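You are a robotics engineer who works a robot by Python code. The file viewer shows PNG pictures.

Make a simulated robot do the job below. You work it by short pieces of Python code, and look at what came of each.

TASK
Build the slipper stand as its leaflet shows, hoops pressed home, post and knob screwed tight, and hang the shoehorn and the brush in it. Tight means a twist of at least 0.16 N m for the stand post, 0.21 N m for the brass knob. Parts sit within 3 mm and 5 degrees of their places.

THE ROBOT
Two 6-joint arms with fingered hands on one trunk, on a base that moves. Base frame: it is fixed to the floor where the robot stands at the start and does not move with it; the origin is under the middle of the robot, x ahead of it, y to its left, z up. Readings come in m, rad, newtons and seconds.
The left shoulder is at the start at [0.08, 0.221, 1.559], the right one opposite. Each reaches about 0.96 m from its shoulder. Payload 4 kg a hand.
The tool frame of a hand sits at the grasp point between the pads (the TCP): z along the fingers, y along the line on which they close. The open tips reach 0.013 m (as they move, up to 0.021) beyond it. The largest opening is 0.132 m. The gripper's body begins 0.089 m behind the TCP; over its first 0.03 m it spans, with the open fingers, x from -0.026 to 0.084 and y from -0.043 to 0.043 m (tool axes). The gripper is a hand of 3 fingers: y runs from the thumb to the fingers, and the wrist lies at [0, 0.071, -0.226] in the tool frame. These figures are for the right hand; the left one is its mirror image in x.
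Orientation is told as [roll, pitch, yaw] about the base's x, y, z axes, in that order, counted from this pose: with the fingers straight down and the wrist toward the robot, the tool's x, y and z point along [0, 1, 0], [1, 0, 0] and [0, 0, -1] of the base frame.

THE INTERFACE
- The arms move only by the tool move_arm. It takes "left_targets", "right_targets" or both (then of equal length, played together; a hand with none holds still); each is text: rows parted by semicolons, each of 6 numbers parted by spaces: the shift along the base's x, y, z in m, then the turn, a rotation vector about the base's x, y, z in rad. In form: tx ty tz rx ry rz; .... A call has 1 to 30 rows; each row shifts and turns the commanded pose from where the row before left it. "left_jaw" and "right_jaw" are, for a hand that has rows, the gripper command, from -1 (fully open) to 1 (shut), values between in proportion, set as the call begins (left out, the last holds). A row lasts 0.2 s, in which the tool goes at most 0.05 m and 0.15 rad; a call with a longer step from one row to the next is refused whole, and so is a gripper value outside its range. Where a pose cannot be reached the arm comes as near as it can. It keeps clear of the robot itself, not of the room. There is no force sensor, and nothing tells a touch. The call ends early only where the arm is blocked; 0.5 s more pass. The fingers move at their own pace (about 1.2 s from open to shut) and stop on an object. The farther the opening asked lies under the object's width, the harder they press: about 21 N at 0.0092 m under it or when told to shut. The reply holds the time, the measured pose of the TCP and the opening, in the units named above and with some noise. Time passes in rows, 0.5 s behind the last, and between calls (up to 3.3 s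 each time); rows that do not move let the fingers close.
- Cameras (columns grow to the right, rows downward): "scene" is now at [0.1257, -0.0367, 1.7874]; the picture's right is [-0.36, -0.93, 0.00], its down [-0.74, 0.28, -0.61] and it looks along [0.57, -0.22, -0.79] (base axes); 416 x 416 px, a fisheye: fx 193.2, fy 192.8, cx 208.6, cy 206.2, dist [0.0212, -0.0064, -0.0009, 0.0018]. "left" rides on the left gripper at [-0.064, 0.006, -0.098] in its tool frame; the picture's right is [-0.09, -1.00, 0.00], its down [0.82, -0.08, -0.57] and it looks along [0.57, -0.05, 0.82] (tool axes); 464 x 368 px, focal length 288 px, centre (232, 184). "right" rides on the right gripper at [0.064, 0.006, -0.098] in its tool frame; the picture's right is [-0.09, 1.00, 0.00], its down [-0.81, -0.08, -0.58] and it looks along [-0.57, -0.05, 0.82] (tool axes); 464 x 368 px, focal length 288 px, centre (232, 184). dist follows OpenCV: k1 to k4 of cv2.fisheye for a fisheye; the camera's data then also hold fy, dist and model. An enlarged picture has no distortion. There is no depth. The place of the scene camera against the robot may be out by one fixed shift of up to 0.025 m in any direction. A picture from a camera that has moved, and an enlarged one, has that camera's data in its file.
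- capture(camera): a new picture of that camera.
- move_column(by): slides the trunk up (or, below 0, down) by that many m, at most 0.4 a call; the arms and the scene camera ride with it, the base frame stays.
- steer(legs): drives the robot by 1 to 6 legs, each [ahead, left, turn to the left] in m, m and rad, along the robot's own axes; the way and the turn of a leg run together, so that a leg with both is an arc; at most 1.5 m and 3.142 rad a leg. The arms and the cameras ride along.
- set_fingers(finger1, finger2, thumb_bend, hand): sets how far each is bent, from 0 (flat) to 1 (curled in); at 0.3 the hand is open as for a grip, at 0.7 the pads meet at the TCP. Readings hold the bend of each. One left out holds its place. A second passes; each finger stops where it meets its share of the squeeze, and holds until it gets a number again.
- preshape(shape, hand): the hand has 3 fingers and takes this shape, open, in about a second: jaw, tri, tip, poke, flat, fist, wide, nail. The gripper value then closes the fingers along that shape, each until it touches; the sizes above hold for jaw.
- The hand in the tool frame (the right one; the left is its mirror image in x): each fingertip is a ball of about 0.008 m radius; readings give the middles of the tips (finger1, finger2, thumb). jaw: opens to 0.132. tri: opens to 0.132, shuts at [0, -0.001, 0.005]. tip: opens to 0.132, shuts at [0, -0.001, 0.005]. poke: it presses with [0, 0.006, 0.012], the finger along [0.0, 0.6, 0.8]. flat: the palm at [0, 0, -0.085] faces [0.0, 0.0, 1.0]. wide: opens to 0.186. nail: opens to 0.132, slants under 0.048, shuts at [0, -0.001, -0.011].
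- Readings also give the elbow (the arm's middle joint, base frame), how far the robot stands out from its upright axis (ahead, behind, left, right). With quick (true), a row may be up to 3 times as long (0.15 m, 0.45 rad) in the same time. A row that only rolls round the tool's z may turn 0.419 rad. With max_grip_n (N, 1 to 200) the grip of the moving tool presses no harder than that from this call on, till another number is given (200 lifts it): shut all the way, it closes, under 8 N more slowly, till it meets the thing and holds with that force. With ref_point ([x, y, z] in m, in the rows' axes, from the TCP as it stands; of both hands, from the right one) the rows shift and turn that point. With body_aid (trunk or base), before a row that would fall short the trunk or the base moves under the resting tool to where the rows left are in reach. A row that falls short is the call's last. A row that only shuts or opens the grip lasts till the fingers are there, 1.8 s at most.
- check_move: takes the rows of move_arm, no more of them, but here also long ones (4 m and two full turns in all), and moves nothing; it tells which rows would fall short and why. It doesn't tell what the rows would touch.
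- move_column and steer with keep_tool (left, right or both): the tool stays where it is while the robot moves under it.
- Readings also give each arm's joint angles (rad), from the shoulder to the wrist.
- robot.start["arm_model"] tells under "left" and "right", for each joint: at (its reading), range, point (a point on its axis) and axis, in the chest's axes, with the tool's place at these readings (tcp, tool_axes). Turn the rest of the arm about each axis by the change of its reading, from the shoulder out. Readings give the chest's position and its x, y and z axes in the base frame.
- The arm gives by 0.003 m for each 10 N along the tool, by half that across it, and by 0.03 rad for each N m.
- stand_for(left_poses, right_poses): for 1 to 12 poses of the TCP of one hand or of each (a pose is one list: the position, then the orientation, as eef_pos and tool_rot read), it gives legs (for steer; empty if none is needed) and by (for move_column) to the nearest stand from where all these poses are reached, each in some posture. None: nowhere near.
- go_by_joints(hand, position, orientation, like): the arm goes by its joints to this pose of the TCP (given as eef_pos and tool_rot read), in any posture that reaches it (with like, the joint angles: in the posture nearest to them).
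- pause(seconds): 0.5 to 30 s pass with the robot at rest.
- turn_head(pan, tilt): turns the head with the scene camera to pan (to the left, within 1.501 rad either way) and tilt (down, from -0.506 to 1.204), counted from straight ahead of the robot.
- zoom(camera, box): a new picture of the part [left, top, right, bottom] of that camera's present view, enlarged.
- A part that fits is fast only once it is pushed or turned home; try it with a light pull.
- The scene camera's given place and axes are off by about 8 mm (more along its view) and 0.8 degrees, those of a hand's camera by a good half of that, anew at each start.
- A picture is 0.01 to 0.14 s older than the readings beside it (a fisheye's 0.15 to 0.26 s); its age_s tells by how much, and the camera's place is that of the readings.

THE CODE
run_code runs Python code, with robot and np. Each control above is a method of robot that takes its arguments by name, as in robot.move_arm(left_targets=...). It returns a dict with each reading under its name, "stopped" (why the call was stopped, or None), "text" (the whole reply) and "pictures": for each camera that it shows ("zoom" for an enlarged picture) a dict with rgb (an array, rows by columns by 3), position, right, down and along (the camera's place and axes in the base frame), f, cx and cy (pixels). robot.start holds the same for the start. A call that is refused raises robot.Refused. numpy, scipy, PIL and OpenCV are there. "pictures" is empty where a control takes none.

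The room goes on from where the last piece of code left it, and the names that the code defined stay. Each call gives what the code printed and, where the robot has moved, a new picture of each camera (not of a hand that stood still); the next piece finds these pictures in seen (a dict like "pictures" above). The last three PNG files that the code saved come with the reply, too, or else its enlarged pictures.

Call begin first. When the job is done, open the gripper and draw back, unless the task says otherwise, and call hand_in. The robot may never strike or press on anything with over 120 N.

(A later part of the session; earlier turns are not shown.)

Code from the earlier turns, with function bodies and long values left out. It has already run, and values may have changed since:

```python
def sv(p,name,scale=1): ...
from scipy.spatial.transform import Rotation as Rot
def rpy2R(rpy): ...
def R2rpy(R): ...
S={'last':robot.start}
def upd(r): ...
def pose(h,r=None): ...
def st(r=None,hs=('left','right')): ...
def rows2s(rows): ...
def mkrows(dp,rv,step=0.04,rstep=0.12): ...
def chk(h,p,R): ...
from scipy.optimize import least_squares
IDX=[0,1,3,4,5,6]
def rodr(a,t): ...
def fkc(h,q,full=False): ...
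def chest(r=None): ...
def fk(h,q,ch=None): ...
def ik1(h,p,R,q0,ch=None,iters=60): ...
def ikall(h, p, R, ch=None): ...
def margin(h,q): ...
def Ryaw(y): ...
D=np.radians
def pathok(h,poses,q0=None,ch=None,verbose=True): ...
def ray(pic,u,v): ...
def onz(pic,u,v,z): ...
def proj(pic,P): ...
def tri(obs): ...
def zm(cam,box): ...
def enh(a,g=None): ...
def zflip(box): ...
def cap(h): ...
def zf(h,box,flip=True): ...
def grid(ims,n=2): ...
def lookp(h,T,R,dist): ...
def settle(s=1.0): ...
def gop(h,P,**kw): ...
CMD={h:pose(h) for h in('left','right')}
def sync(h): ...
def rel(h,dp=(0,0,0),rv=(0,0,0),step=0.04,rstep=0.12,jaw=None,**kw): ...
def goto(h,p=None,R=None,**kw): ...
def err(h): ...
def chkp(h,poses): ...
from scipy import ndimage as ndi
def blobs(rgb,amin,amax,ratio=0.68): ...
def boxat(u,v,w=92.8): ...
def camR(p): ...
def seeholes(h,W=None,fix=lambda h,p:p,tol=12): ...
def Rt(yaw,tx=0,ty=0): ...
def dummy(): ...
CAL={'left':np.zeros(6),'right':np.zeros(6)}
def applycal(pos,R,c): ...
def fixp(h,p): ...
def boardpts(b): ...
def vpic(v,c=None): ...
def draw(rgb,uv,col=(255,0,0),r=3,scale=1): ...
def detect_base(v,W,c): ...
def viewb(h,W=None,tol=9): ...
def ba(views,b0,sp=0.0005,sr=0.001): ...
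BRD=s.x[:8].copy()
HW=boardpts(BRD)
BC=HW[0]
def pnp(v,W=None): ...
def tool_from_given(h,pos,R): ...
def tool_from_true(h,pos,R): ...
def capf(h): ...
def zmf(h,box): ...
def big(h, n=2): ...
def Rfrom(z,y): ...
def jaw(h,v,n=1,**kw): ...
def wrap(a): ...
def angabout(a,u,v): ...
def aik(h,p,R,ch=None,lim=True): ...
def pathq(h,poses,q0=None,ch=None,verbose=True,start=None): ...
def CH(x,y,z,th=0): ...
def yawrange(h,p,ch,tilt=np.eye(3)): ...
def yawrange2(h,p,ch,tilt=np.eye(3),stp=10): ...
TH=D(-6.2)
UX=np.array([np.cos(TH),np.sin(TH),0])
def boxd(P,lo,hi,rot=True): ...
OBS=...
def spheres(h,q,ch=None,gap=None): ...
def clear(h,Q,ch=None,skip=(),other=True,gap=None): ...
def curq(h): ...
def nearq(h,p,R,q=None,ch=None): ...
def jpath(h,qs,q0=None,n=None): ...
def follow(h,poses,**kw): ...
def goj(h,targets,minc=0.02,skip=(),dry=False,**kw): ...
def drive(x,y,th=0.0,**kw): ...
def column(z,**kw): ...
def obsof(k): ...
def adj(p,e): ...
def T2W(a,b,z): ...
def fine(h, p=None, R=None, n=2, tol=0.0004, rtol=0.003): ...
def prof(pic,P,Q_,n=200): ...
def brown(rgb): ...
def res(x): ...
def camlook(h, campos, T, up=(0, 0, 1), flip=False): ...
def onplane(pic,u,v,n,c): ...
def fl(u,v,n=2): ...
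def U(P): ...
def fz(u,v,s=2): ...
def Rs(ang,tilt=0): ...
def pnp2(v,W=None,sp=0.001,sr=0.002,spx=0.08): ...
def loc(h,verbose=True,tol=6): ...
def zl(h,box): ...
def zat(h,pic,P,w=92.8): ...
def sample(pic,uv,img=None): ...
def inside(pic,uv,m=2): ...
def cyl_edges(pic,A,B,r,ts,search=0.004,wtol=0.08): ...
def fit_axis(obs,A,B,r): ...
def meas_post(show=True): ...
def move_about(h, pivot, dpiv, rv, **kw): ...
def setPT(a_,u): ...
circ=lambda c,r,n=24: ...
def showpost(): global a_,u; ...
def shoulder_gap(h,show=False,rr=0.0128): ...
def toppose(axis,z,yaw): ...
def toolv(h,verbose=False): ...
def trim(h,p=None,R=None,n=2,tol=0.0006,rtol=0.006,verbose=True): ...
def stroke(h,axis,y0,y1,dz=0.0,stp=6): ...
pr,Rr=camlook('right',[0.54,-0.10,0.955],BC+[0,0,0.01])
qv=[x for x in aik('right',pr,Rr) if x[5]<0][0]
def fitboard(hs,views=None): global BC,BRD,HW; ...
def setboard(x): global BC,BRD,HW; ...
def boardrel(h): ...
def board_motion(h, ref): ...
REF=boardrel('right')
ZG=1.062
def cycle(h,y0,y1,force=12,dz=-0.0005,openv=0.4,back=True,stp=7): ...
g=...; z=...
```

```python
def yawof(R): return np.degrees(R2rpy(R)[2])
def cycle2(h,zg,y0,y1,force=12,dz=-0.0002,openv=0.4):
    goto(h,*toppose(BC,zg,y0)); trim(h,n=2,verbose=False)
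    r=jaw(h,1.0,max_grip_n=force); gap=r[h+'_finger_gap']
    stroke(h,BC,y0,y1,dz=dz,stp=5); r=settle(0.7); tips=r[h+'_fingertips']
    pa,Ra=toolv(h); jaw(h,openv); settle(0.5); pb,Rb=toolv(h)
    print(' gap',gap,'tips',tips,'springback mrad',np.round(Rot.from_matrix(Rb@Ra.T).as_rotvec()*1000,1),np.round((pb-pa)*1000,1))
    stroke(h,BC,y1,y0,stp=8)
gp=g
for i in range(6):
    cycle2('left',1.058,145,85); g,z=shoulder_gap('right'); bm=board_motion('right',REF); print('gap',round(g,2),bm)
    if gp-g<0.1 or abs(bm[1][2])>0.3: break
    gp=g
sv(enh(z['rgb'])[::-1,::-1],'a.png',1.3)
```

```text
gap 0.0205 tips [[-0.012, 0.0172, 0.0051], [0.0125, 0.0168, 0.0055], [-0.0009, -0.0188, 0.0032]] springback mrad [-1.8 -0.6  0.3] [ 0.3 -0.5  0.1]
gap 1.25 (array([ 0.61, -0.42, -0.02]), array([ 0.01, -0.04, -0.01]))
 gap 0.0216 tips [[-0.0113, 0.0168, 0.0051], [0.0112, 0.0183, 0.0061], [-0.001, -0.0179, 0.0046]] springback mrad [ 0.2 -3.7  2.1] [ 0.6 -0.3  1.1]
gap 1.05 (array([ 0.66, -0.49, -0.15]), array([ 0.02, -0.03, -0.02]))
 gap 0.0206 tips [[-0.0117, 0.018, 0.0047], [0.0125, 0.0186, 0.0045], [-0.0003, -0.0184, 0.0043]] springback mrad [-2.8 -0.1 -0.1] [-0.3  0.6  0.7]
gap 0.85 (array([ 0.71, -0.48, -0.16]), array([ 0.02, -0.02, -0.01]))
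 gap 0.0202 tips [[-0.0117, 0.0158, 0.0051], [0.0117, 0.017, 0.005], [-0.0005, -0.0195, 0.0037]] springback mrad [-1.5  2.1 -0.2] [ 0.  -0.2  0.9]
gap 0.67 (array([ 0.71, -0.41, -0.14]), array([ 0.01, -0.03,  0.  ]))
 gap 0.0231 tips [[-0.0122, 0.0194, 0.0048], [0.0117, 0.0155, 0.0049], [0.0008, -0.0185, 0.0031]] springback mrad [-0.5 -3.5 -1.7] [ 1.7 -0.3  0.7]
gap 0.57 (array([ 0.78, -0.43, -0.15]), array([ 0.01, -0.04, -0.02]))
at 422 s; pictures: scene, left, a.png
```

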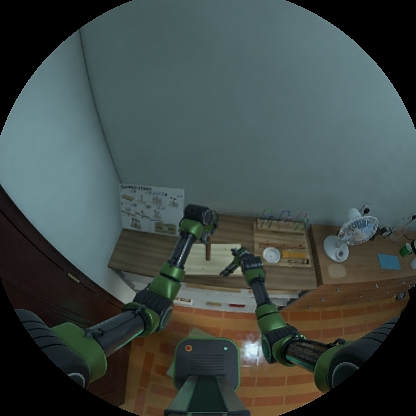

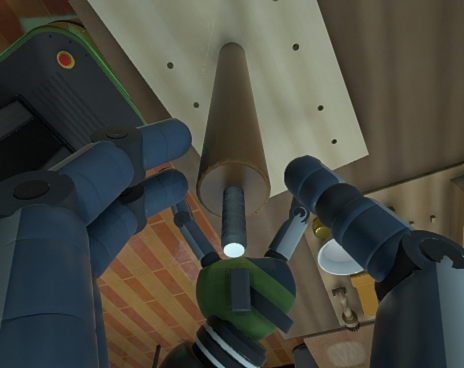

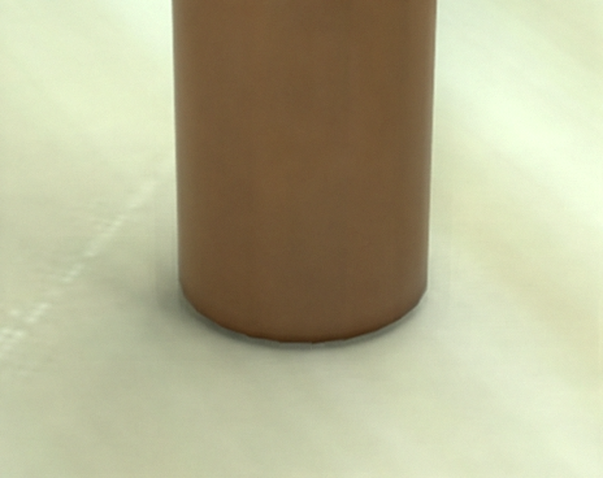

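```python
def unwrap(h,zc=0.05,r=0.0134,n=3):
    pic=loc(h,verbose=False); acc=0
    for k in range(n):
        z=zat(h,pic,BC+[0,0,zc],77)
        d=z['position']-BC; a0=np.arctan2(d[1],d[0]); an=a0+D(np.arange(-60,60.1,0.5)); zs=np.linspace(zc-0.02,zc+0.02,120)
        P=np.array([[BC+[r*np.cos(t),r*np.sin(t),zz] for t in an] for zz in zs]).reshape(-1,3)
        acc=acc+np.log(sample(z,proj(z,P)).sum(1)+1).reshape(len(zs),len(an))
    acc/=n; return ndi.gaussian_filter(acc,(3,1.5))-ndi.gaussian_filter(acc,(25,14))
def vis(u_): return np.repeat(np.clip(128+u_/u_.std()*45,0,255).astype(np.uint8)[...,None],3,2)
def shift(u0,u1):
    best=[]
    for s_ in range(-120,121):
        a1=u0[:,20:-20]; b1=u1[:,20:-20]
        if s_>=0: x,y=a1[:,:a1.shape[1]-s_],b1[:,s_:]
        else: x,y=a1[:,-s_:],b1[:,:s_]
        best.append(np.corrcoef(x.ravel(),y.ravel())[0,1])
    k=int(np.argmax(best)); return (k-120)*0.5,round(best[k],2)
u0=unwrap('right'); t0=zmf('left',boxat(233,205,92))
cycle2('left',1.058,145,115,dz=0); g,z=shoulder_gap('right'); print('gap',round(g,2),board_motion('right',REF))
u1=unwrap('right'); t1=zmf('left',boxat(233,205,92)); print(shift(u0,u1))
sv(np.vstack([vis(u0),vis(u1)]),'a.png',3); sv(np.hstack([enh(t0['rgb']),enh(t1['rgb'])]),'b.png',1.3)
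```

```text
gap 0.0192 tips [[-0.0125, 0.0189, 0.0063], [0.012, 0.0178, 0.0047], [0.0005, -0.017, 0.0034]] springback mrad [ 0.8 -2.9 -1.3] [1.5 0.6 0.1]
gap 0.57 (array([ 0.77, -0.56, -0.24]), array([ 0.02, -0.  , -0.01]))
(-1.5, np.float64(0.93))
at 433 s; pictures: scene, a.png, b.png
```

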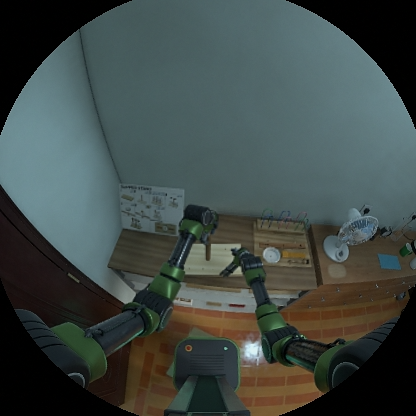

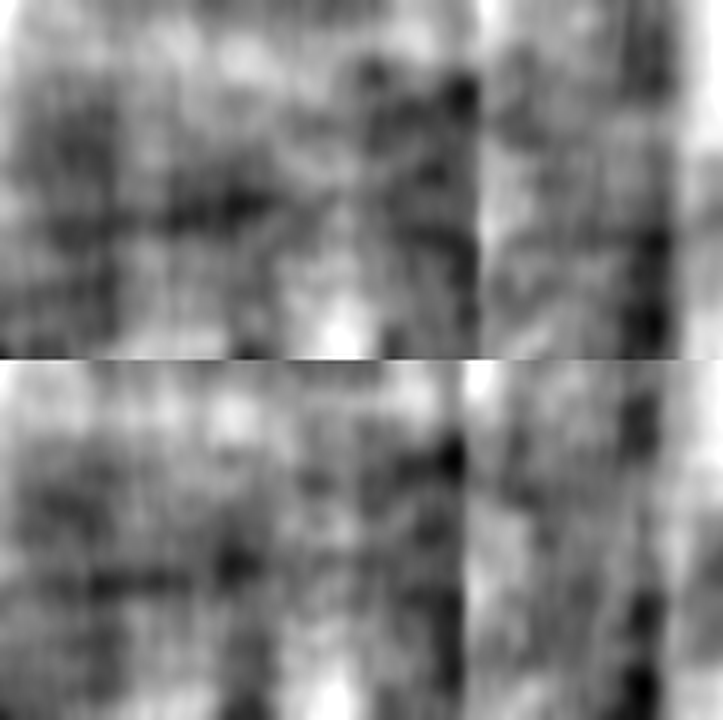

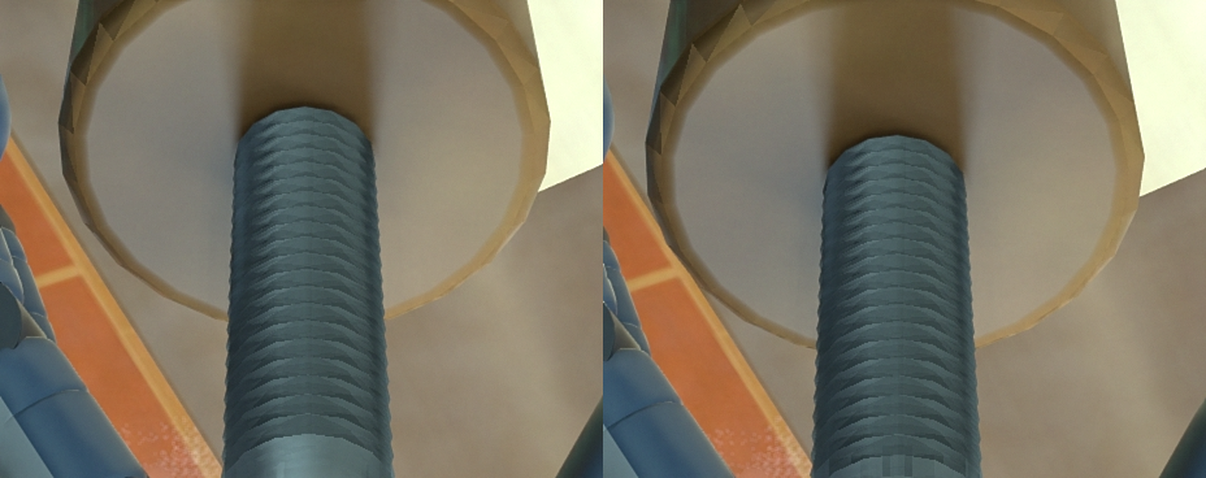

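```python
UU=[u0,u1]
for i in range(2):
    cycle2('left',1.058,145,110,dz=0,force=200); g,z=shoulder_gap('right'); print('gap',round(g,2),board_motion('right',REF))
    UU.append(unwrap('right')); print(shift(UU[-2],UU[-1]))
sv(np.vstack([vis(u_) for u_ in UU]),'a.png',2)
```

```text
gap 0.022 tips [[-0.0121, 0.0196, 0.0068], [0.0123, 0.0128, 0.0038], [0.0003, -0.018, 0.0037]] springback mrad [-0.4  1.8 -0.8] [2.8 1.1 1.1]
gap 0.55 (array([ 0.66, -0.44, -0.05]), array([ 0.01, -0.03,  0.01]))
(-5.5, np.float64(0.61))
 gap 0.0209 tips [[-0.012, 0.0191, 0.0049], [0.0118, 0.0159, 0.0049], [-0.0006, -0.0169, 0.0031]] springback mrad [ 1.2 -1.2 -3.6] [1.2 0.7 1. ]
gap 0.52 (array([ 0.67, -0.47, -0.08]), array([ 0.02, -0.03, -0.01]))
(-3.0, np.float64(0.75))
at 456 s; pictures: scene, a.png
```

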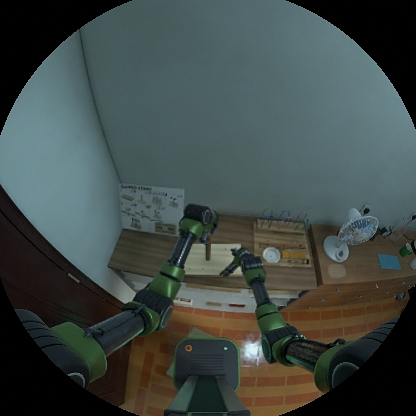

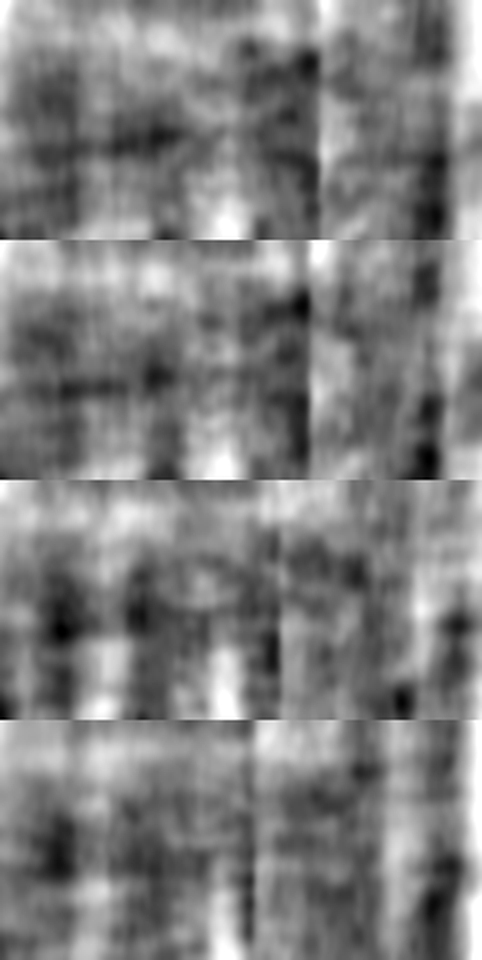

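```python
for i in range(3):
    cycle2('left',1.058,145,110,dz=0,force=200); g,z=shoulder_gap('right'); bm=board_motion('right',REF); print('gap',round(g,2),bm)
    UU.append(unwrap('right')); sh=shift(UU[-2],UU[-1]); print(sh)
    if abs(sh[0])<1 or abs(bm[1][2])>0.5: break
sv(np.vstack([vis(u_)[30:90] for u_ in UU]),'a.png',2)
```

```text
gap 0.0186 tips [[-0.0118, 0.0198, 0.0065], [0.0123, 0.012, 0.0032], [-0.0009, -0.0164, 0.0025]] springback mrad [ 0.7 -3.9 -0.8] [3.3 2.  0.8]
gap 0.55 (array([ 0.87, -0.45, -0.15]), array([ 0.01, -0.02, -0.02]))
(-0.5, np.float64(0.85))
at 468 s; pictures: scene, a.png
```

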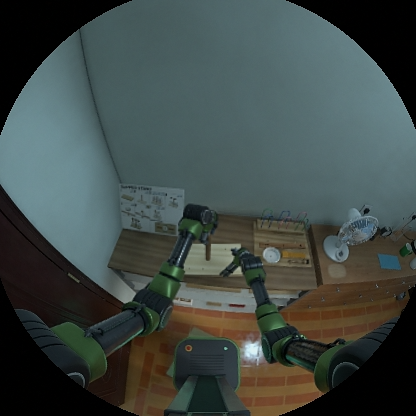

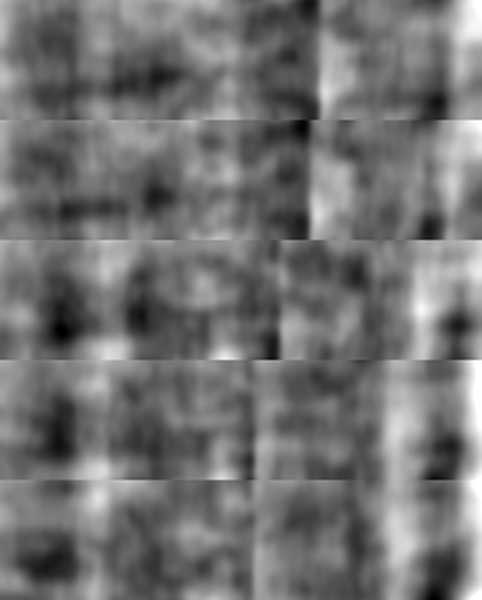

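```python
def camfree(h):
    v=viewb(h,tol=9); e,rms=pnp2(v,sp=0.005,sr=0.015); p=adj(vpic(v,CAL[h]),e); P,R=tool_from_true(h,p['position'],camR(p)); return P,R,len(v['obs'])
def twist_test(h,zg,y0,y1,force=200,ob=0.57,axis=None):
    axis=BC if axis is None else axis
    goto(h,*toppose(axis,zg,y0)); trim(h,n=2,verbose=False)
    r=jaw(h,1.0,max_grip_n=force)
    stroke(h,axis,y0,y1,stp=4); ra=S['last']; pa,Ra,na=camfree(h); bm=board_motion('right',REF)
    rb=upd(robot.set_fingers(finger1=ob,finger2=ob,thumb_bend=ob,hand=h)); pb,Rb,nb=camfree(h)
    print('cmd yaw',y1,'loaded %.2f free %.2f'%(yawof(Ra),yawof(Rb)),'spring',np.round(Rot.from_matrix(Rb@Ra.T).as_rotvec()*1000,1),np.round((pb-pa)*1000,1),na,nb,'read',ra[h+'_tool_rot'],rb[h+'_tool_rot'],'board',bm,ra[h+'_fingertips'])
    jaw(h,0.4); stroke(h,axis,y1,y0,stp=8)
for y1 in (135,125,115):
    twist_test('left',1.058,145,y1)
UU.append(unwrap('right')); print(shift(UU[-2],UU[-1]))
sv(np.vstack([vis(u_)[30:90] for u_ in UU[-3:]]),'a.png',2)
```

```text
cmd yaw 135 loaded 135.22 free 134.57 spring [ -3.8   0.3 -11.2] [-0.4 -0.7  0.9] 6 6 read [0.005, -0.004, 2.354] [0.006, -0.002, 2.347] board (array([ 0.6 , -0.91,  0.07]), array([ 0.03, -0.02, -0.02])) [[-0.0115, 0.0171, 0.0048], [0.0118, 0.0163, 0.0048], [-0.0004, -0.0188, 0.0028]]
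cmd yaw 125 loaded 125.69 free 125.16 spring [-4.5  0.8 -9.2] [1.6 1.5 1.4] 5 6 read [0.002, 0.002, 2.189] [0.003, 0.004, 2.185] board (array([ 1.09, -0.19,  0.04]), array([ 0.01,  0.15, -0.01])) [[-0.0126, 0.0185, 0.0049], [0.0119, 0.0158, 0.005], [0.0003, -0.0163, 0.0029]]
cmd yaw 115 loaded 115.24 free 114.99 spring [-0.1 -0.6 -4.3] [2.5 1.5 1.4] 8 7 read [0.005, 0.002, 2.011] [0.005, 0.003, 2.005] board (array([ 0.93, -0.15,  0.01]), array([ 0.01,  0.05, -0.02])) [[-0.0123, 0.0194, 0.0051], [0.013, 0.0129, 0.0041], [0.0001, -0.0174, 0.0029]]
(0.0, np.float64(0.85))
at 498 s; pictures: scene, a.png
```

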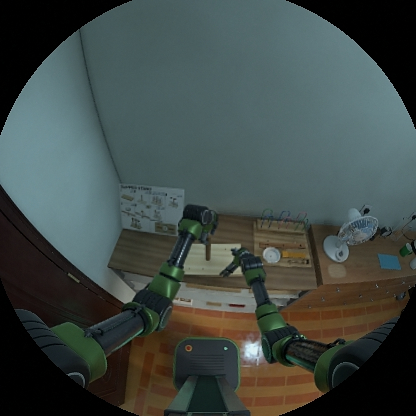

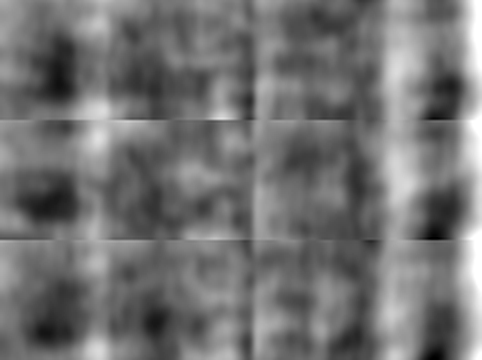

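```python
jaw('left',0.0); rel('left',[0,0,0.11],step=0.025)
OBS['post']=([0.620,0.086,0.83],[0.647,0.113,1.098],False)
RACK={'blueF':(0.8607,-0.160),'pinkF':(0.8607,-0.275),'greenF':(0.8607,-0.390),'greenB':(0.9107,-0.160),'blueB':(0.9107,-0.275),'pinkB':(0.9107,-0.390)}
SLOT={'FR':(1,2),'FM':(3,4),'FL':(5,6),'BR':(7,8),'BM':(9,10),'BL':(11,12)}
def slotc(k): return HW[list(SLOT[k])].mean(0)
res_=[]
for bx in(0.0,0.04,0.08,0.11):
  for by in(-0.15,-0.1,-0.05,0.0,0.05):
    for bz in(1.25,1.3,1.35,1.4,1.45):
        ch=CH(bx,by,bz); m=9; s5=9; ez=9
        T=[(T2W(a1,b1,z),Rs(-6.2)) for a1,b1 in RACK.values() for z in(0.925,1.0)]+[(slotc(k)+[0,0,z],Rs(0.7)) for k in SLOT for z in(0.085,0.2)]+[(slotc('BM')+[0,0,0.32],Rs(0.7))]
        for p_,R_ in T:
            ss=[q for q in aik('right',p_,R_,ch) if q[5]<0]
            if not ss: m=-1;break
            m=min(m,margin('right',ss[0])); s5=min(s5,-ss[0][5]); ez=min(ez,bz+fkc('right',ss[0],True)[2][2][2])
        if m>0: res_.append((round(min(m,s5),2),round(m,2),round(s5,2),round(ez,2),bx,by,bz))
for x in sorted(res_,reverse=True)[:14]: print([float(v) for v in x])
```

```text
[0.18, 0.2, 0.18, 0.87, 0.04, -0.05, 1.25]
[0.18, 0.18, 0.2, 0.87, 0.08, -0.05, 1.25]
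[0.16, 0.19, 0.16, 0.87, 0.04, 0.0, 1.25]
[0.14, 0.14, 0.17, 0.87, 0.04, 0.05, 1.25]
[0.13, 0.13, 0.22, 0.87, 0.11, -0.05, 1.25]
[0.11, 0.12, 0.11, 0.92, 0.08, 0.05, 1.3]
[0.11, 0.11, 0.23, 0.87, 0.08, 0.0, 1.25]
[0.09, 0.28, 0.09, 0.87, 0.0, 0.0, 1.25]
[0.08, 0.08, 0.13, 0.92, 0.11, 0.05, 1.3]
[0.08, 0.08, 0.1, 0.87, 0.0, -0.1, 1.25]
[0.07, 0.07, 0.08, 0.97, 0.08, 0.0, 1.35]
[0.06, 0.06, 0.21, 0.87, 0.08, 0.05, 1.25]
[0.05, 0.05, 0.16, 0.87, 0.11, 0.0, 1.25]
[0.05, 0.05, 0.11, 0.98, 0.08, -0.1, 1.35]
at 500 s; pictures: scene, left
```

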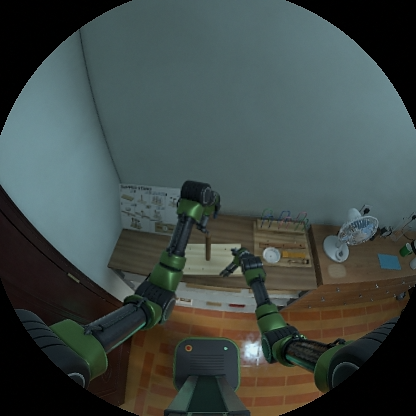

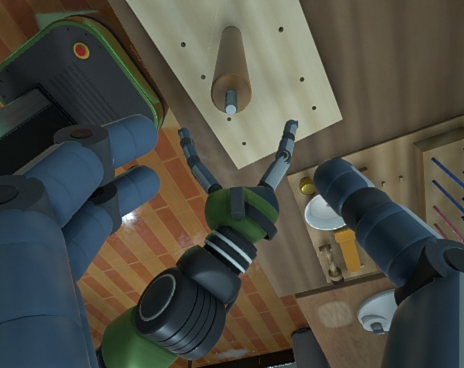

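```python
def tab(name,p_,R_,ch): print('  %-8s'%name,[np.round(q[IDX],2).tolist() for q in aik('right',p_,R_,ch)])
for bx,by,bz in[(0.09,-0.22,1.40),(0.09,-0.3,1.40)]:
    ch=CH(bx,by,bz); print('rack',bx,by,bz)
    for k in('blueF','greenF','greenB','pinkB'): tab(k,T2W(*RACK[k],0.925),Rs(-6.2),ch)
    tab('lifted',T2W(*RACK['blueF'],0.98),Rs(-6.2),ch)
for bx,by,bz in[(0.0,0.1,1.48),(0.0,0.2,1.48),(-0.05,0.2,1.42)]:
    ch=CH(bx,by,bz); print('board',bx,by,bz)
    for k in SLOT: tab(k,slotc(k)+[0,0,0.085],Rs(0.7),ch)
    tab('BMhigh',slotc('BM')+[0,0,0.2],Rs(0.7),ch)
```

```text
rack 0.09 -0.22 1.4
  blueF    [[-0.31, 0.27, 1.03, 2.31, -0.38, -0.78], [-0.31, 0.27, 1.03, -0.83, 0.38, 2.37]]
  greenF   [[0.21, 0.15, 1.2, 1.78, -0.82, -0.3], [0.21, 0.15, 1.2, -1.36, 0.82, 2.84]]
  greenB   [[-0.27, 0.45, 0.76, 2.39, -0.47, -0.87], [-0.27, 0.45, 0.76, -0.75, 0.47, 2.27]]
  pinkB    [[0.2, 0.31, 0.97, 1.84, -0.83, -0.39], [0.2, 0.31, 0.97, -1.3, 0.83, 2.76]]
  lifted   [[-0.31, 0.22, 1.27, 1.83, -0.29, -0.27], [-0.31, 0.22, 1.27, -1.31, 0.29, 2.87]]
rack 0.09 -0.3 1.4
  blueF    [[-0.47, 0.39, 0.87, 2.78, -0.34, -1.22], [-0.47, 0.39, 0.87, -0.37, 0.34, 1.92]]
  greenF   [[0.02, 0.13, 1.23, 1.86, -0.64, -0.36], [0.02, 0.13, 1.23, -1.28, 0.64, 2.78]]
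  greenB   [[-0.42, 0.61, 0.49, 2.78, -0.5, -1.25], [-0.42, 0.61, 0.49, -0.36, 0.5, 1.89]]
  pinkB    [[0.03, 0.28, 1.02, 1.93, -0.66, -0.44], [0.03, 0.28, 1.02, -1.22, 0.66, 2.7]]
  lifted   [[-0.47, 0.32, 1.14, 2.33, -0.17, -0.77], [-0.47, 0.32, 1.14, -0.81, 0.17, 2.38]]
board 0.0 0.1 1.48
  FR       [[-0.08, -0.15, 1.25, 2.12, -0.77, -0.7], [-0.08, -0.15, 1.25, -1.02, 0.77, 2.44]]
  FM       [[-0.5, -0.06, 1.16, 2.7, -0.51, -1.18], [-0.5, -0.06, 1.16, -0.44, 0.51, 1.97]]
  FL       [[-0.8, 0.16, 0.89, 0.17, 0.52, 1.42]]
  BR       [[-0.05, 0.22, 0.82, 2.16, -0.82, -0.77], [-0.05, 0.22, 0.82, -0.99, 0.82, 2.37]]
  BM       [[-0.36, 0.32, 0.67, 2.56, -0.67, -1.09], [-0.36, 0.32, 0.67, -0.59, 0.67, 2.05]]
  BL       []
  BMhigh   [[-0.36, 0.12, 1.32, 1.91, -0.37, -0.36], [-0.36, 0.12, 1.32, -1.23, 0.37, 2.78]]
board 0.0 0.2 1.48
  FR       [[0.29, -0.12, 1.23, 1.85, -1.07, -0.54], [0.29, -0.12, 1.23, -1.29, 1.07, 2.6]]
  FM       [[-0.17, -0.15, 1.25, 2.21, -0.7, -0.77], [-0.17, -0.15, 1.25, -0.93, 0.7, 2.37]]
  FL       [[-0.57, -0.03, 1.13, 2.84, -0.49, -1.3], [-0.57, -0.03, 1.13, -0.3, 0.49, 1.84]]
  BR       [[0.2, 0.24, 0.78, 1.96, -1.02, -0.66], [0.2, 0.24, 0.78, -1.19, 1.02, 2.48]]
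  BM       [[-0.12, 0.22, 0.81, 2.22, -0.78, -0.82], [-0.12, 0.22, 0.81, -0.92, 0.78, 2.33]]
  BL       [[-0.42, 0.36, 0.6, 2.65, -0.67, -1.17], [-0.42, 0.36, 0.6, -0.49, 0.67, 1.97]]
  BMhigh   [[-0.12, 0.05, 1.4, 1.74, -0.6, -0.21], [-0.12, 0.05, 1.4, -1.4, 0.6, 2.94]]
board -0.05 0.2 1.42
  FR       [[0.25, -0.08, 1.38, 1.76, -0.98, -0.33], [0.25, -0.08, 1.38, -1.39, 0.98, 2.82]]
  FM       [[-0.14, -0.1, 1.4, 1.97, -0.62, -0.47], [-0.14, -0.1, 1.4, -1.18, 0.62, 2.67]]
  FL       [[-0.5, 0.0, 1.29, 2.47, -0.35, -0.92], [-0.5, 0.0, 1.29, -0.67, 0.35, 2.22]]
  BR       [[0.18, 0.29, 0.92, 1.85, -0.94, -0.45], [0.18, 0.29, 0.92, -1.29, 0.94, 2.69]]
  BM       [[-0.11, 0.26, 0.95, 2.03, -0.69, -0.57], [-0.11, 0.26, 0.95, -1.11, 0.69, 2.57]]
  BL       [[-0.37, 0.37, 0.79, 2.41, -0.52, -0.91], [-0.37, 0.37, 0.79, -0.73, 0.52, 2.23]]
  BMhigh   [[-0.1, 0.17, 1.44, 1.52, -0.61, 0.06]]
at 500 s; pictures: none, as the robot has not moved
```

```python
settle(1.0); P0,Ra,_=camfree('right'); prev=P0
for d in [(0,0,0)]*3+[(0.0005,0,0)]*2+[(0,0.0005,0)]*2+[(0,0,0.001)]*2+[(0,0,-0.001)]*2+[(-0.001,-0.001,0)]:
    rel('right',d); settle(0.5); P1,Rb,_=camfree('right'); print(np.array(d)*1000,np.round((P1-prev)*1000,2),np.round(Rot.from_matrix(Rb@Ra.T).as_rotvec()*1000,1),np.round((pose('right')[0]-P1)*1000,1)); prev=P1; Ra=Rb
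dummy()
```

```text
[0 0 0] [ 0.08 -0.01  0.03] [0.1 0.2 0.1] [-0.3 -0.5 -1.1]
[0 0 0] [-0.01 -0.01  0.02] [-0.   0.   0.1] [-0.3 -0.4 -1.1]
[0 0 0] [ 0.    0.01 -0.01] [ 0.  -0.1 -0.1] [-0.3 -0.5 -1.1]
[0.5 0.  0. ] [ 1.01 -0.4  -0.84] [-0.1 -0.2  0. ] [ 0.   0.6 -0.7]
[0.5 0.  0. ] [-0.04  0.03 -0.05] [-0.   0.1  0. ] [-0.1  0.6 -0.7]
[0.  0.5 0. ] [0.05 0.65 0.23] [-0.1  0.2  0.1] [-0.6  0.8  0.6]
[0.  0.5 0. ] [-0.03 -0.   -0.05] [ 0.   0.1 -0.3] [-0.7  0.7  0.7]
[0. 0. 1.] [-1.09  0.68  1.09] [ 0.1 -0.5 -0.3] [-1.4  0.6  0.6]
[0. 0. 1.] [0.88 0.04 0.33] [ 0.1 -0.4  0.2] [-0.4  0.  -0.8]
[ 0.  0. -1.] [ 1.12 -0.41 -0.82] [-0.1  0.7  0.3] [-1.2  0.8 -0. ]
[ 0.  0. -1.] [-0.7   0.14 -1.56] [ 0.1 -0.1 -0.1] [0.3 1.1 1.6]
[-1. -1.  0.] [-0.97 -0.89  0.39] [-0.2 -0.1 -0.2] [-0.2 -0.  -0.9]
at 513 s; pictures: scene, none.png
```

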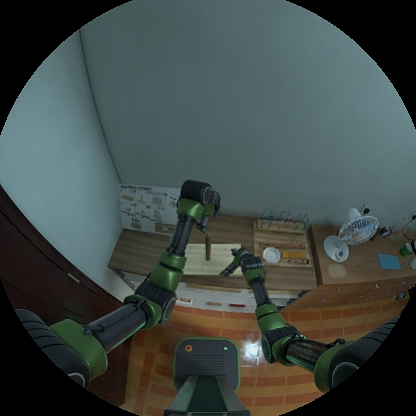

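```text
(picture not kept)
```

```python
def simmove(x,y,z,verbose=True,skip=()):
    c,_=chest(); out={}
    tgt=np.array([x+0.004,y,z]); n=max(2,int(np.linalg.norm(tgt-c)/0.015))
    for h in('left','right'):
        for k in range(1,n+1):
            cl=clear(h,[curq(h)],(c+(tgt-c)*k/n,np.eye(3)),other=False,skip=skip)
            for kk,v in cl.items(): out[h[0]+':'+kk]=min(out.get(h[0]+':'+kk,9),v)
    out=dict(sorted(out.items(),key=lambda kv:kv[1])[:4])
    if verbose: print('sim',out)
    return min(out.values())
def sdrive(x,y,minc=0.025,skip=()):
    if simmove(x,y,chest()[0][2],skip=skip)<minc: print('NOT DRIVEN'); return False
    return not drive(x,y)['stopped']
def scolumn(z,minc=0.015,skip=()):
    c=chest()[0]
    if simmove(c[0]-0.004,c[1],z,skip=skip)<minc: print('NOT MOVED'); return False
    return not column(z)['stopped']
def goto(h,p=None,R=None,**kw):
    pm,Rm=pose(h); p=CMD[h][0] if p is None else np.array(p,float); R=CMD[h][1] if R is None else R
    if np.linalg.norm(pm-CMD[h][0])>0.0025 or Rot.from_matrix(Rm@CMD[h][1].T).magnitude()>0.012: sync(h)
    p0,Rc=CMD[h]
    return rel(h,p-p0,Rot.from_matrix(R@Rc.T).as_rotvec(),**kw)
QPL=np.array([0.05,0.6,0,2.1,0.3,-1.0,2.5]); print(fkc('left',QPL)[0])
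sync('left'); sync('right')
ok=goj('left',[QPL]); jaw('left',-1)
c=chest()[0]; tg=(c+[0.62,-0.17,-0.42],Rs(0)); qt=[q for q in aik('right',*tg) if q[5]<0][0]
ok=ok and goj('right',[(CMD['right'][0]+[0,-0.05,0.08],CMD['right'][1]),qt])
ok=ok and sdrive(0.08,-0.15) and scolumn(1.38)
st()
```

```text
[ 0.7302  0.2411 -0.0397]
left 15 rows {'post': 0.078, 'leaf': 0.189, 'arm': 0.19, 'wall': 0.221} [ 0.05  0.6   2.1   0.3  -1.    2.5 ]
right 40 rows {'post': 0.057, 'board': 0.071, 'table': 0.097, 'tray': 0.13} [ 0.07 -0.16  1.71  1.59 -0.76 -0.03]
sim {'r:post': 0.109, 'l:wall': 0.132, 'r:fan': 0.136, 'r:rack': 0.202}
sim {'r:tray': 0.079, 'r:rack': 0.101, 'r:table': 0.105, 'l:post': 0.136}
left [0.8064, 0.0958, 1.3383] [-0.826, 0.858, 2.333] gap 0.1317 q [0.051, 0.592, 0.0, 2.122, 0.295, -1.011, 2.512]
right [0.698, -0.3149, 0.9635] [1.568, 0.002, -1.573] gap 0.1318 q [0.066, -0.166, 0.0, 1.73, 1.581, -0.761, -0.01]
t 533.3 stopped None base [0.0755, -0.1419, -0.001] chest [0.0783, -0.1425, 1.3812]
at 533 s; pictures: scene, right, left
```

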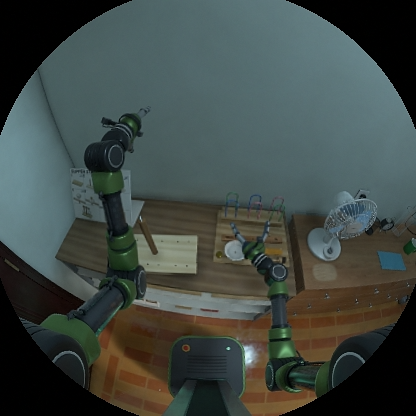

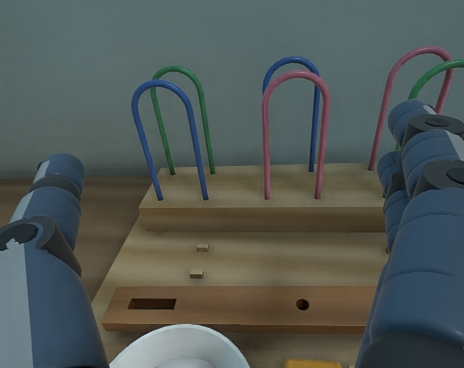

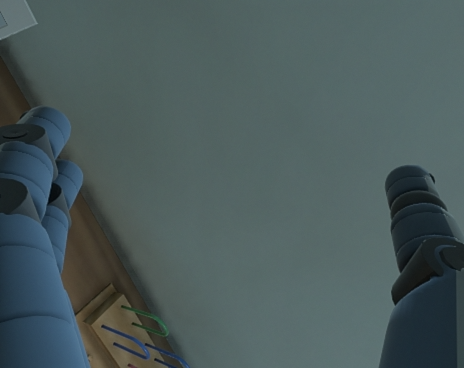

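```python
def hoop_curve(Hs,n_leg=12,n_arc=13,z0=0.0):
    L=[(0,0.025,z) for z in np.linspace(z0,Hs,n_leg)]
    A=[(0,0.025*np.cos(t),Hs+0.025*np.sin(t)) for t in np.linspace(0,np.pi,n_arc)[1:-1]]
    Rr=[(0,-0.025,z) for z in np.linspace(Hs,z0,n_leg)]
    return np.array(L+A+Rr)
RZ=lambda a: Rot.from_rotvec([0,0,a]).as_matrix()
def rack_hoop(k): return T2W(*RACK[k],0.842)+hoop_curve(0.0976)@RZ(TH).T
def gapv(g): return 1-2*g/0.1319
def pre_hoop(k,back=0.06):
    Pg=T2W(RACK[k][0]-0.004,RACK[k][1],0.924); Rg=Rs(-6.2)
    jaw('right',gapv(0.074))
    ok=goj('right',[(Pg-UX*back,Rg)],minc=0.01,skip=('rack',)); settle(1.0)
    p=big('right'); sv(draw(enh(p['rgb']),proj(p,np.vstack([rack_hoop(kk) for kk in RACK])),r=1),'a.png')
    print(err('right')); return Pg,Rg
Pg,Rg=pre_hoop('blueF')
```

```text
right 5 rows {'tray': 0.037, 'table': 0.064, 'board': 0.127, 'fan': 0.162} [-0.18  0.07  1.36  1.89 -0.43 -0.34]
(array([2.3, 0. , 0.1]), array([-2.3, -3. , -1. ]))
at 538 s; pictures: scene, right, a.png
```

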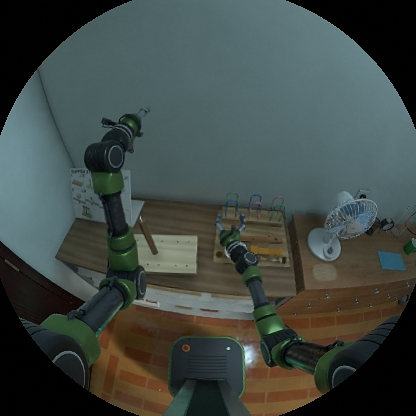

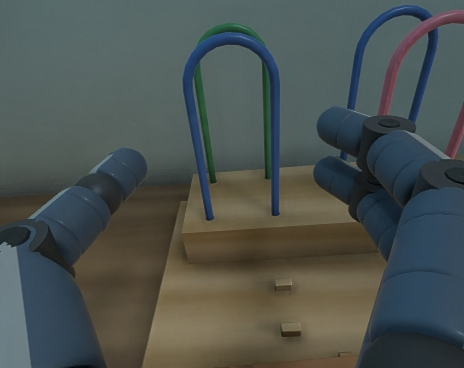

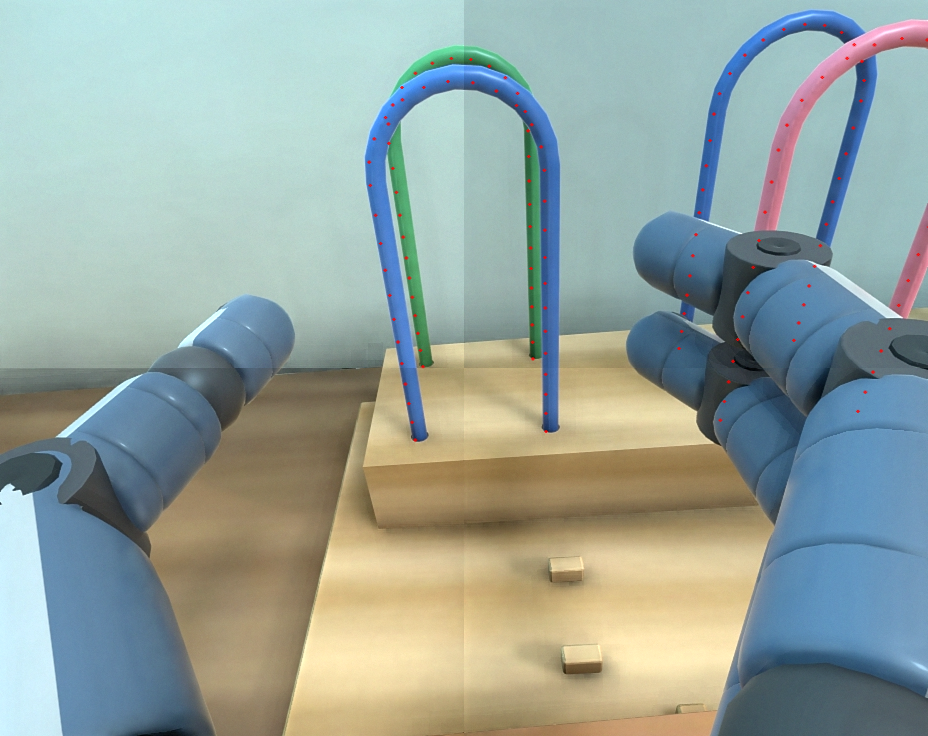

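```python
def cscore(rgb,col):
    a=rgb.astype(float); R_,G,B=a[...,0],a[...,1],a[...,2]; s=a.sum(2)+10
    return {'blue':(2*B-R_-G)/s,'green':(2*G-R_-B)/s,'pink':(R_+B-2*G)/s}[col][...,None]
def hoop_pts(pic,col,P,R,Hs,z0,search=0.005,wr=0.003,n_leg=16):
    C=hoop_curve(Hs,n_leg,15,z0); Wd=P+C@R.T; T=np.gradient(Wd,axis=0); img=cscore(pic['rgb'],col); out=[]
    for c,w,t in zip(C,Wd,T):
        n=np.cross(w-pic['position'],t); n/=np.linalg.norm(n)
        ss=np.linspace(-wr-search,wr+search,161); uv=proj(pic,w+ss[:,None]*n)
        if not inside(pic,uv): continue
        al=proj(pic,w+t/np.linalg.norm(t)*0.0005)-proj(pic,w)
        v=sum(sample(pic,uv+al*k,img)[:,0] for k in(-1,0,1))/3
        g=ndi.gaussian_filter1d(v,2.0,order=1); W_=np.abs((ss[None]-ss[:,None])-2*wr)<0.3*wr
        sc_=np.where(W_,np.minimum(g[:,None],-g[None])*2+g[:,None]-g[None],-9); i,j=np.unravel_index(sc_.argmax(),sc_.shape)
        if i<6 or j>154: continue
        inn=v[i+8:j-8].mean() if j-i>18 else -1
        if inn-max(v[max(0,i-12):i-5].mean(),v[j+5:j+12].mean())<0.07: continue
        out.append((c,(uv[i]+uv[j])/2,ss[j]-ss[i]))
    return out
def hoop_fit(pics,col,P,R,Hs,z0,sp=0.01,sr=(0.2,0.2,0.2),tips=(),iters=(0.006,0.003),verbose=True,piv=None):
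    piv=np.array([0,0,Hs]) if piv is None else piv
    Pp,Rp=P+R@piv,R; x=np.zeros(6)
    def cur(x): Rn=Rp@Rot.from_rotvec(x[3:]).as_matrix(); return Pp+x[:3]-Rn@piv,Rn
    for srch in iters:
        Pn,Rn=cur(x); data=[]
        for pic in pics:
            for c,uv,w in hoop_pts(pic,col,Pn,Rn,Hs,z0,srch): data.append((c,*ray(pic,*uv),w,pic,uv))
        C=np.array([d[0] for d in data]); O=np.array([d[1] for d in data]); Dd=np.array([d[2] for d in data])
        Tn=np.where(C[:,2:]>Hs+1e-6,np.c_[np.zeros(len(C)),-(C[:,2]-Hs),C[:,1]],[0,0,1.]); Tn/=np.linalg.norm(Tn,axis=1)[:,None]
        def res(x):
            Pn,Rn=cur(x); Wd=Pn+C@Rn.T; n=np.cross(Dd,Tn@Rn.T); n/=np.linalg.norm(n,axis=1)[:,None]
            e=((Wd-O)*n).sum(1)/0.00012; t=[]
            for c,pic,uv in tips:
                o,d=ray(pic,*uv); t+=list(np.cross(Pn+Rn@np.array(c)-o,d)/0.0001)
            return np.r_[e,t,x[:3]/sp,x[3:]/np.array(sr)]
        s=least_squares(res,x,x_scale=1e-3,loss='soft_l1'); s=least_squares(res,s.x,x_scale=1e-3,loss='cauchy',f_scale=1.5); x=s.x
    e=s.fun[:len(C)]*0.12; sd=np.sqrt(np.diag(np.linalg.pinv(s.jac.T@s.jac)))
    if verbose: print(' hoop n',len(C),'med res %.2f mm'%np.median(np.abs(e)),'bad',int((np.abs(e)>0.4).sum()),'wire %.2f'%(1000*np.median([d[3] for d in data])),'sd',np.round(sd*1000,1))
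    return (*cur(x),data)
def hoop_in_tool(h,pic,P,R):
    pt,Rt_=tool_from_true(h,pic['position'],camR(pic)); return Rt_.T@(P-pt),Rt_.T@R
def meas_rack(k):
    p=capf('right'); c=T2W(*RACK[k],0.905); u_,v_=proj(p,c); z=zmf('right',boxat(u_,v_,300))
    P,R,data=hoop_fit([z],k[:-1],T2W(*RACK[k],0.842),RZ(TH),0.0976,0.004,sr=(0.02,0.02,0.01))
    print(' U',U(P),'rot',np.round(np.degrees(Rot.from_matrix(R).as_rotvec()),2))
    im=draw(draw(enh(z['rgb']),proj(z,P+hoop_curve(0.0976)@R.T),r=1),[d[5] for d in data],(255,255,0),2)
    return P,R,z,im
P,R,z,im=meas_rack('blueF'); sv(im,'a.png',2)
pt,Rt_=tool_from_true('right',z['position'],camR(z)); print('hoop grasp point in tool',Rt_.T@(P+R@[0,0,0.082]-pt))
```

```text
hoop n 45 med res 0.03 mm bad 0 wire 5.48 sd [0.3 0.1 0.1 0.7 4.7 9.3]
 U [ 0.8616 -0.1619  0.8427] rot [-0.13  0.16 -6.08]
hoop grasp point in tool [-0.0008  0.0029  0.0624]
at 538 s; pictures: a.png
```

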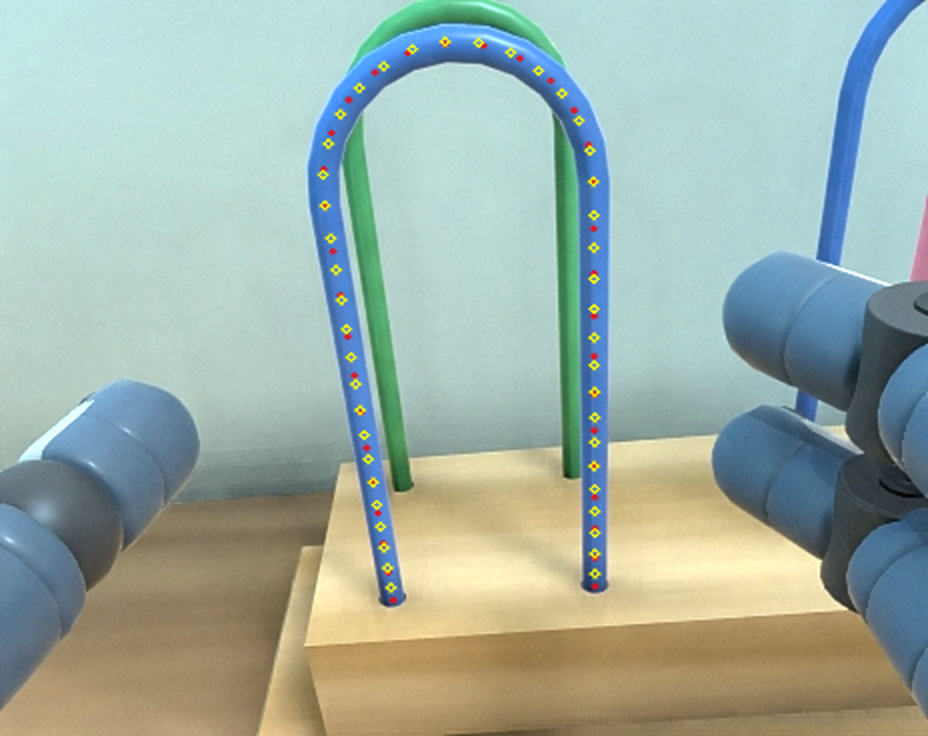

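```python
GT=np.array([0,0,0.0043])
def hoop_rel(k):
    P,R,z,im=meas_rack(k); pt,Rt_=tool_from_true('right',z['position'],camR(z)); g=Rt_.T@(P+R@[0,0,0.082]-pt)
    print(' in tool',np.round(g*1000,1)); return g,Rt_,im
def approach_hoop(k):
    g,Rt_,im=hoop_rel(k); d=g-GT
    rel('right',Rt_@np.array([d[0],d[1],d[2]-0.015]),step=0.02); settle(0.7)
    for i in range(4):
        g,Rt_,im=hoop_rel(k); d=g-GT
        if abs(d[2])<0.0007 and abs(d[1])<0.0012 and abs(d[0])<0.003: break
        rel('right',Rt_@d,step=0.008); settle(0.7)
    return im
im=approach_hoop('blueF'); sv(im,'a.png',1.5)
```

```text
hoop n 45 med res 0.04 mm bad 0 wire 5.48 sd [0.3 0.1 0.1 0.7 4.9 9.3]
 U [ 0.8615 -0.1619  0.8427] rot [-0.13  0.21 -6.09]
 in tool [-0.8  2.9 62.4]
 hoop n 38 med res 0.01 mm bad 0 wire 5.40 sd [0.2 0.1 0.1 0.7 3.6 8.7]
 U [ 0.8619 -0.1623  0.8411] rot [-0.09 -0.03 -6.15]
 in tool [ 0.7 -0.9 18.2]
 hoop n 37 med res 0.01 mm bad 0 wire 5.48 sd [0.2 0.1 0.1 0.7 3.3 8.8]
 U [ 0.8615 -0.1622  0.8414] rot [-0.14 -0.11 -6.24]
 in tool [-0.1 -0.9  5.8]
 hoop n 37 med res 0.01 mm bad 0 wire 5.48 sd [0.2 0.1 0.1 0.7 3.2 8.8]
 U [ 0.8635 -0.1622  0.842 ] rot [-0.15 -0.05 -6.25]
 in tool [-0.9 -0.1  4.1]
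at 542 s; pictures: scene, right, a.png
```

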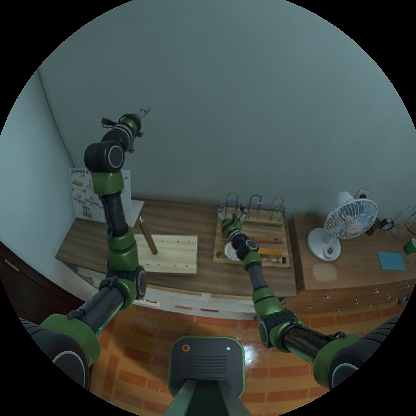

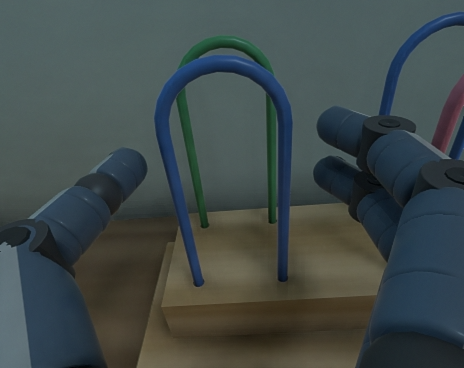

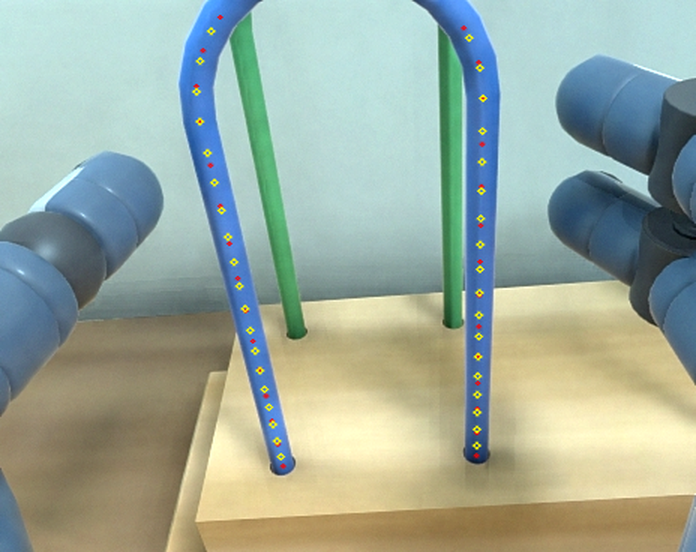

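```python
def inhand(col,Pt,Rt_h,Hs,z0=0.01,show=None):
    p=capf('right'); pt,Rt_=tool_from_true('right',p['position'],camR(p))
    P,R=pt+Rt_@Pt,Rt_@Rt_h; z=zmf('right',[40,35,420,336])
    P,R,data=hoop_fit([z],col,P,R,Hs,z0,iters=(0.008,0.004,0.003))
    im=draw(draw(enh(z['rgb']),proj(z,P+hoop_curve(Hs)@R.T),r=1),[d[5] for d in data],(255,255,0),2)
    Pt2,Rt2=Rt_.T@(P-pt),Rt_.T@R
    print(' grasp pt in tool',np.round((Pt2+Rt2@[0,0,Hs-0.0156])*1000,1),'rot vs nominal deg',np.round(np.degrees(Rot.from_matrix(RHN.T@Rt2).as_rotvec()),2))
    return Pt2,Rt2,im,z,P,R
RHN=Rs(0).T
r=jaw('right',1.0,max_grip_n=12); print(r['right_finger_gap'],r['right_fingertips'])
Pt,Rh,im0,z,P,R=inhand('blue',GT-RHN@[0,0,0.082],RHN,0.0976)
column(chest()[0][2]+0.04); print(S['last']['right_finger_gap'])
Pt,Rh,im1,z,P,R=inhand('blue',Pt,Rh,0.0976)
sv(np.hstack([im0,im1]),'a.png',1.4)
```

```text
0.0515 [[0.0125, 0.0333, 0.0048], [-0.0124, 0.0324, 0.005], [-0.0001, -0.0338, 0.0038]]
 hoop n 44 med res 0.04 mm bad 1 wire 5.36 sd [ 0.2  0.1  0.1  1.1  3.9 13.4]
 grasp pt in tool [-0.4  1.3  2.5] rot vs nominal deg [ 0.56 -0.77 -0.12]
0.051
 hoop n 45 med res 0.04 mm bad 2 wire 5.47 sd [ 0.2  0.1  0.1  0.9  3.5 12. ]
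 grasp pt in tool [-0.6  1.5  2.1] rot vs nominal deg [ 0.42 -0.19  0.25]
at 546 s; pictures: scene, right, left, a.png
```

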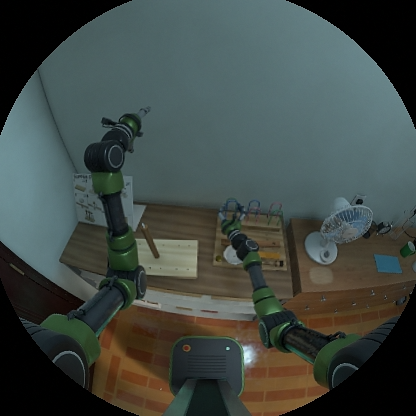

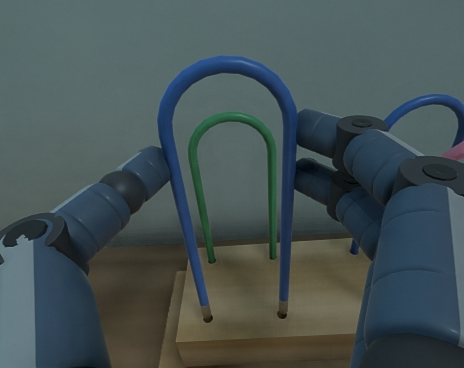

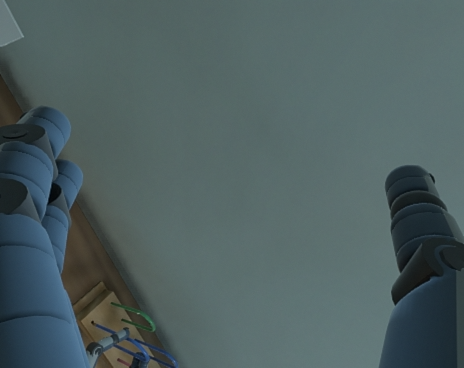

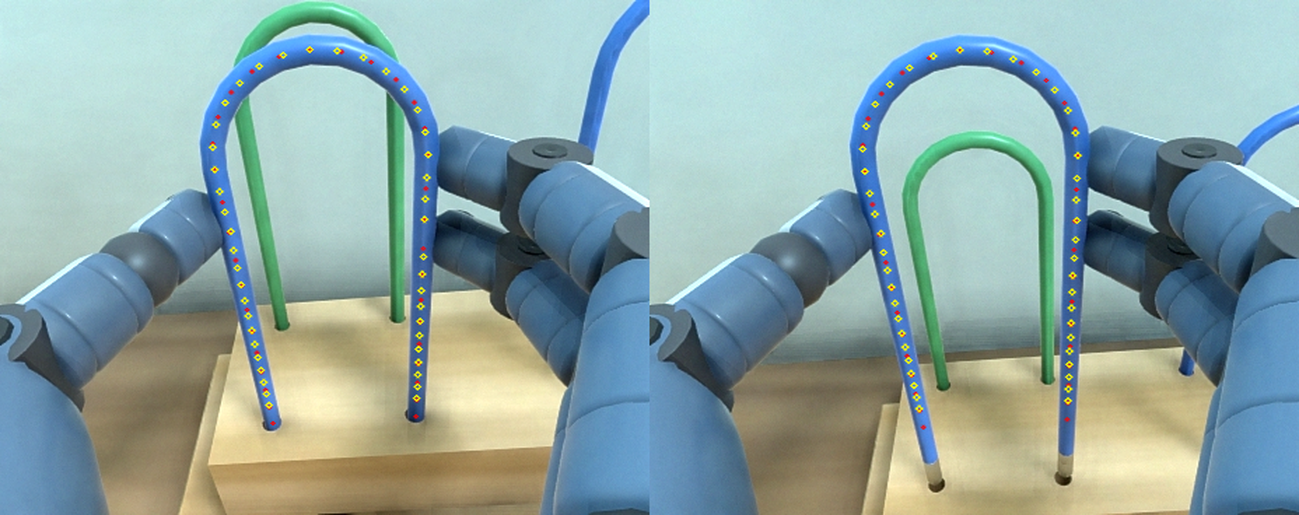

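```python
zt=zmf('right',[190,265,306,357])
pts=np.array([P+R@[0,s_*0.025,zz] for s_ in(1,-1) for zz in np.arange(0,-0.041,-0.005)])
sv(draw(enh(zt['rgb']),proj(zt,pts),r=1),'a.png',2.5)
print(P)
```

```text
[ 0.8368 -0.2547  0.8818]
at 546 s; pictures: a.png
```

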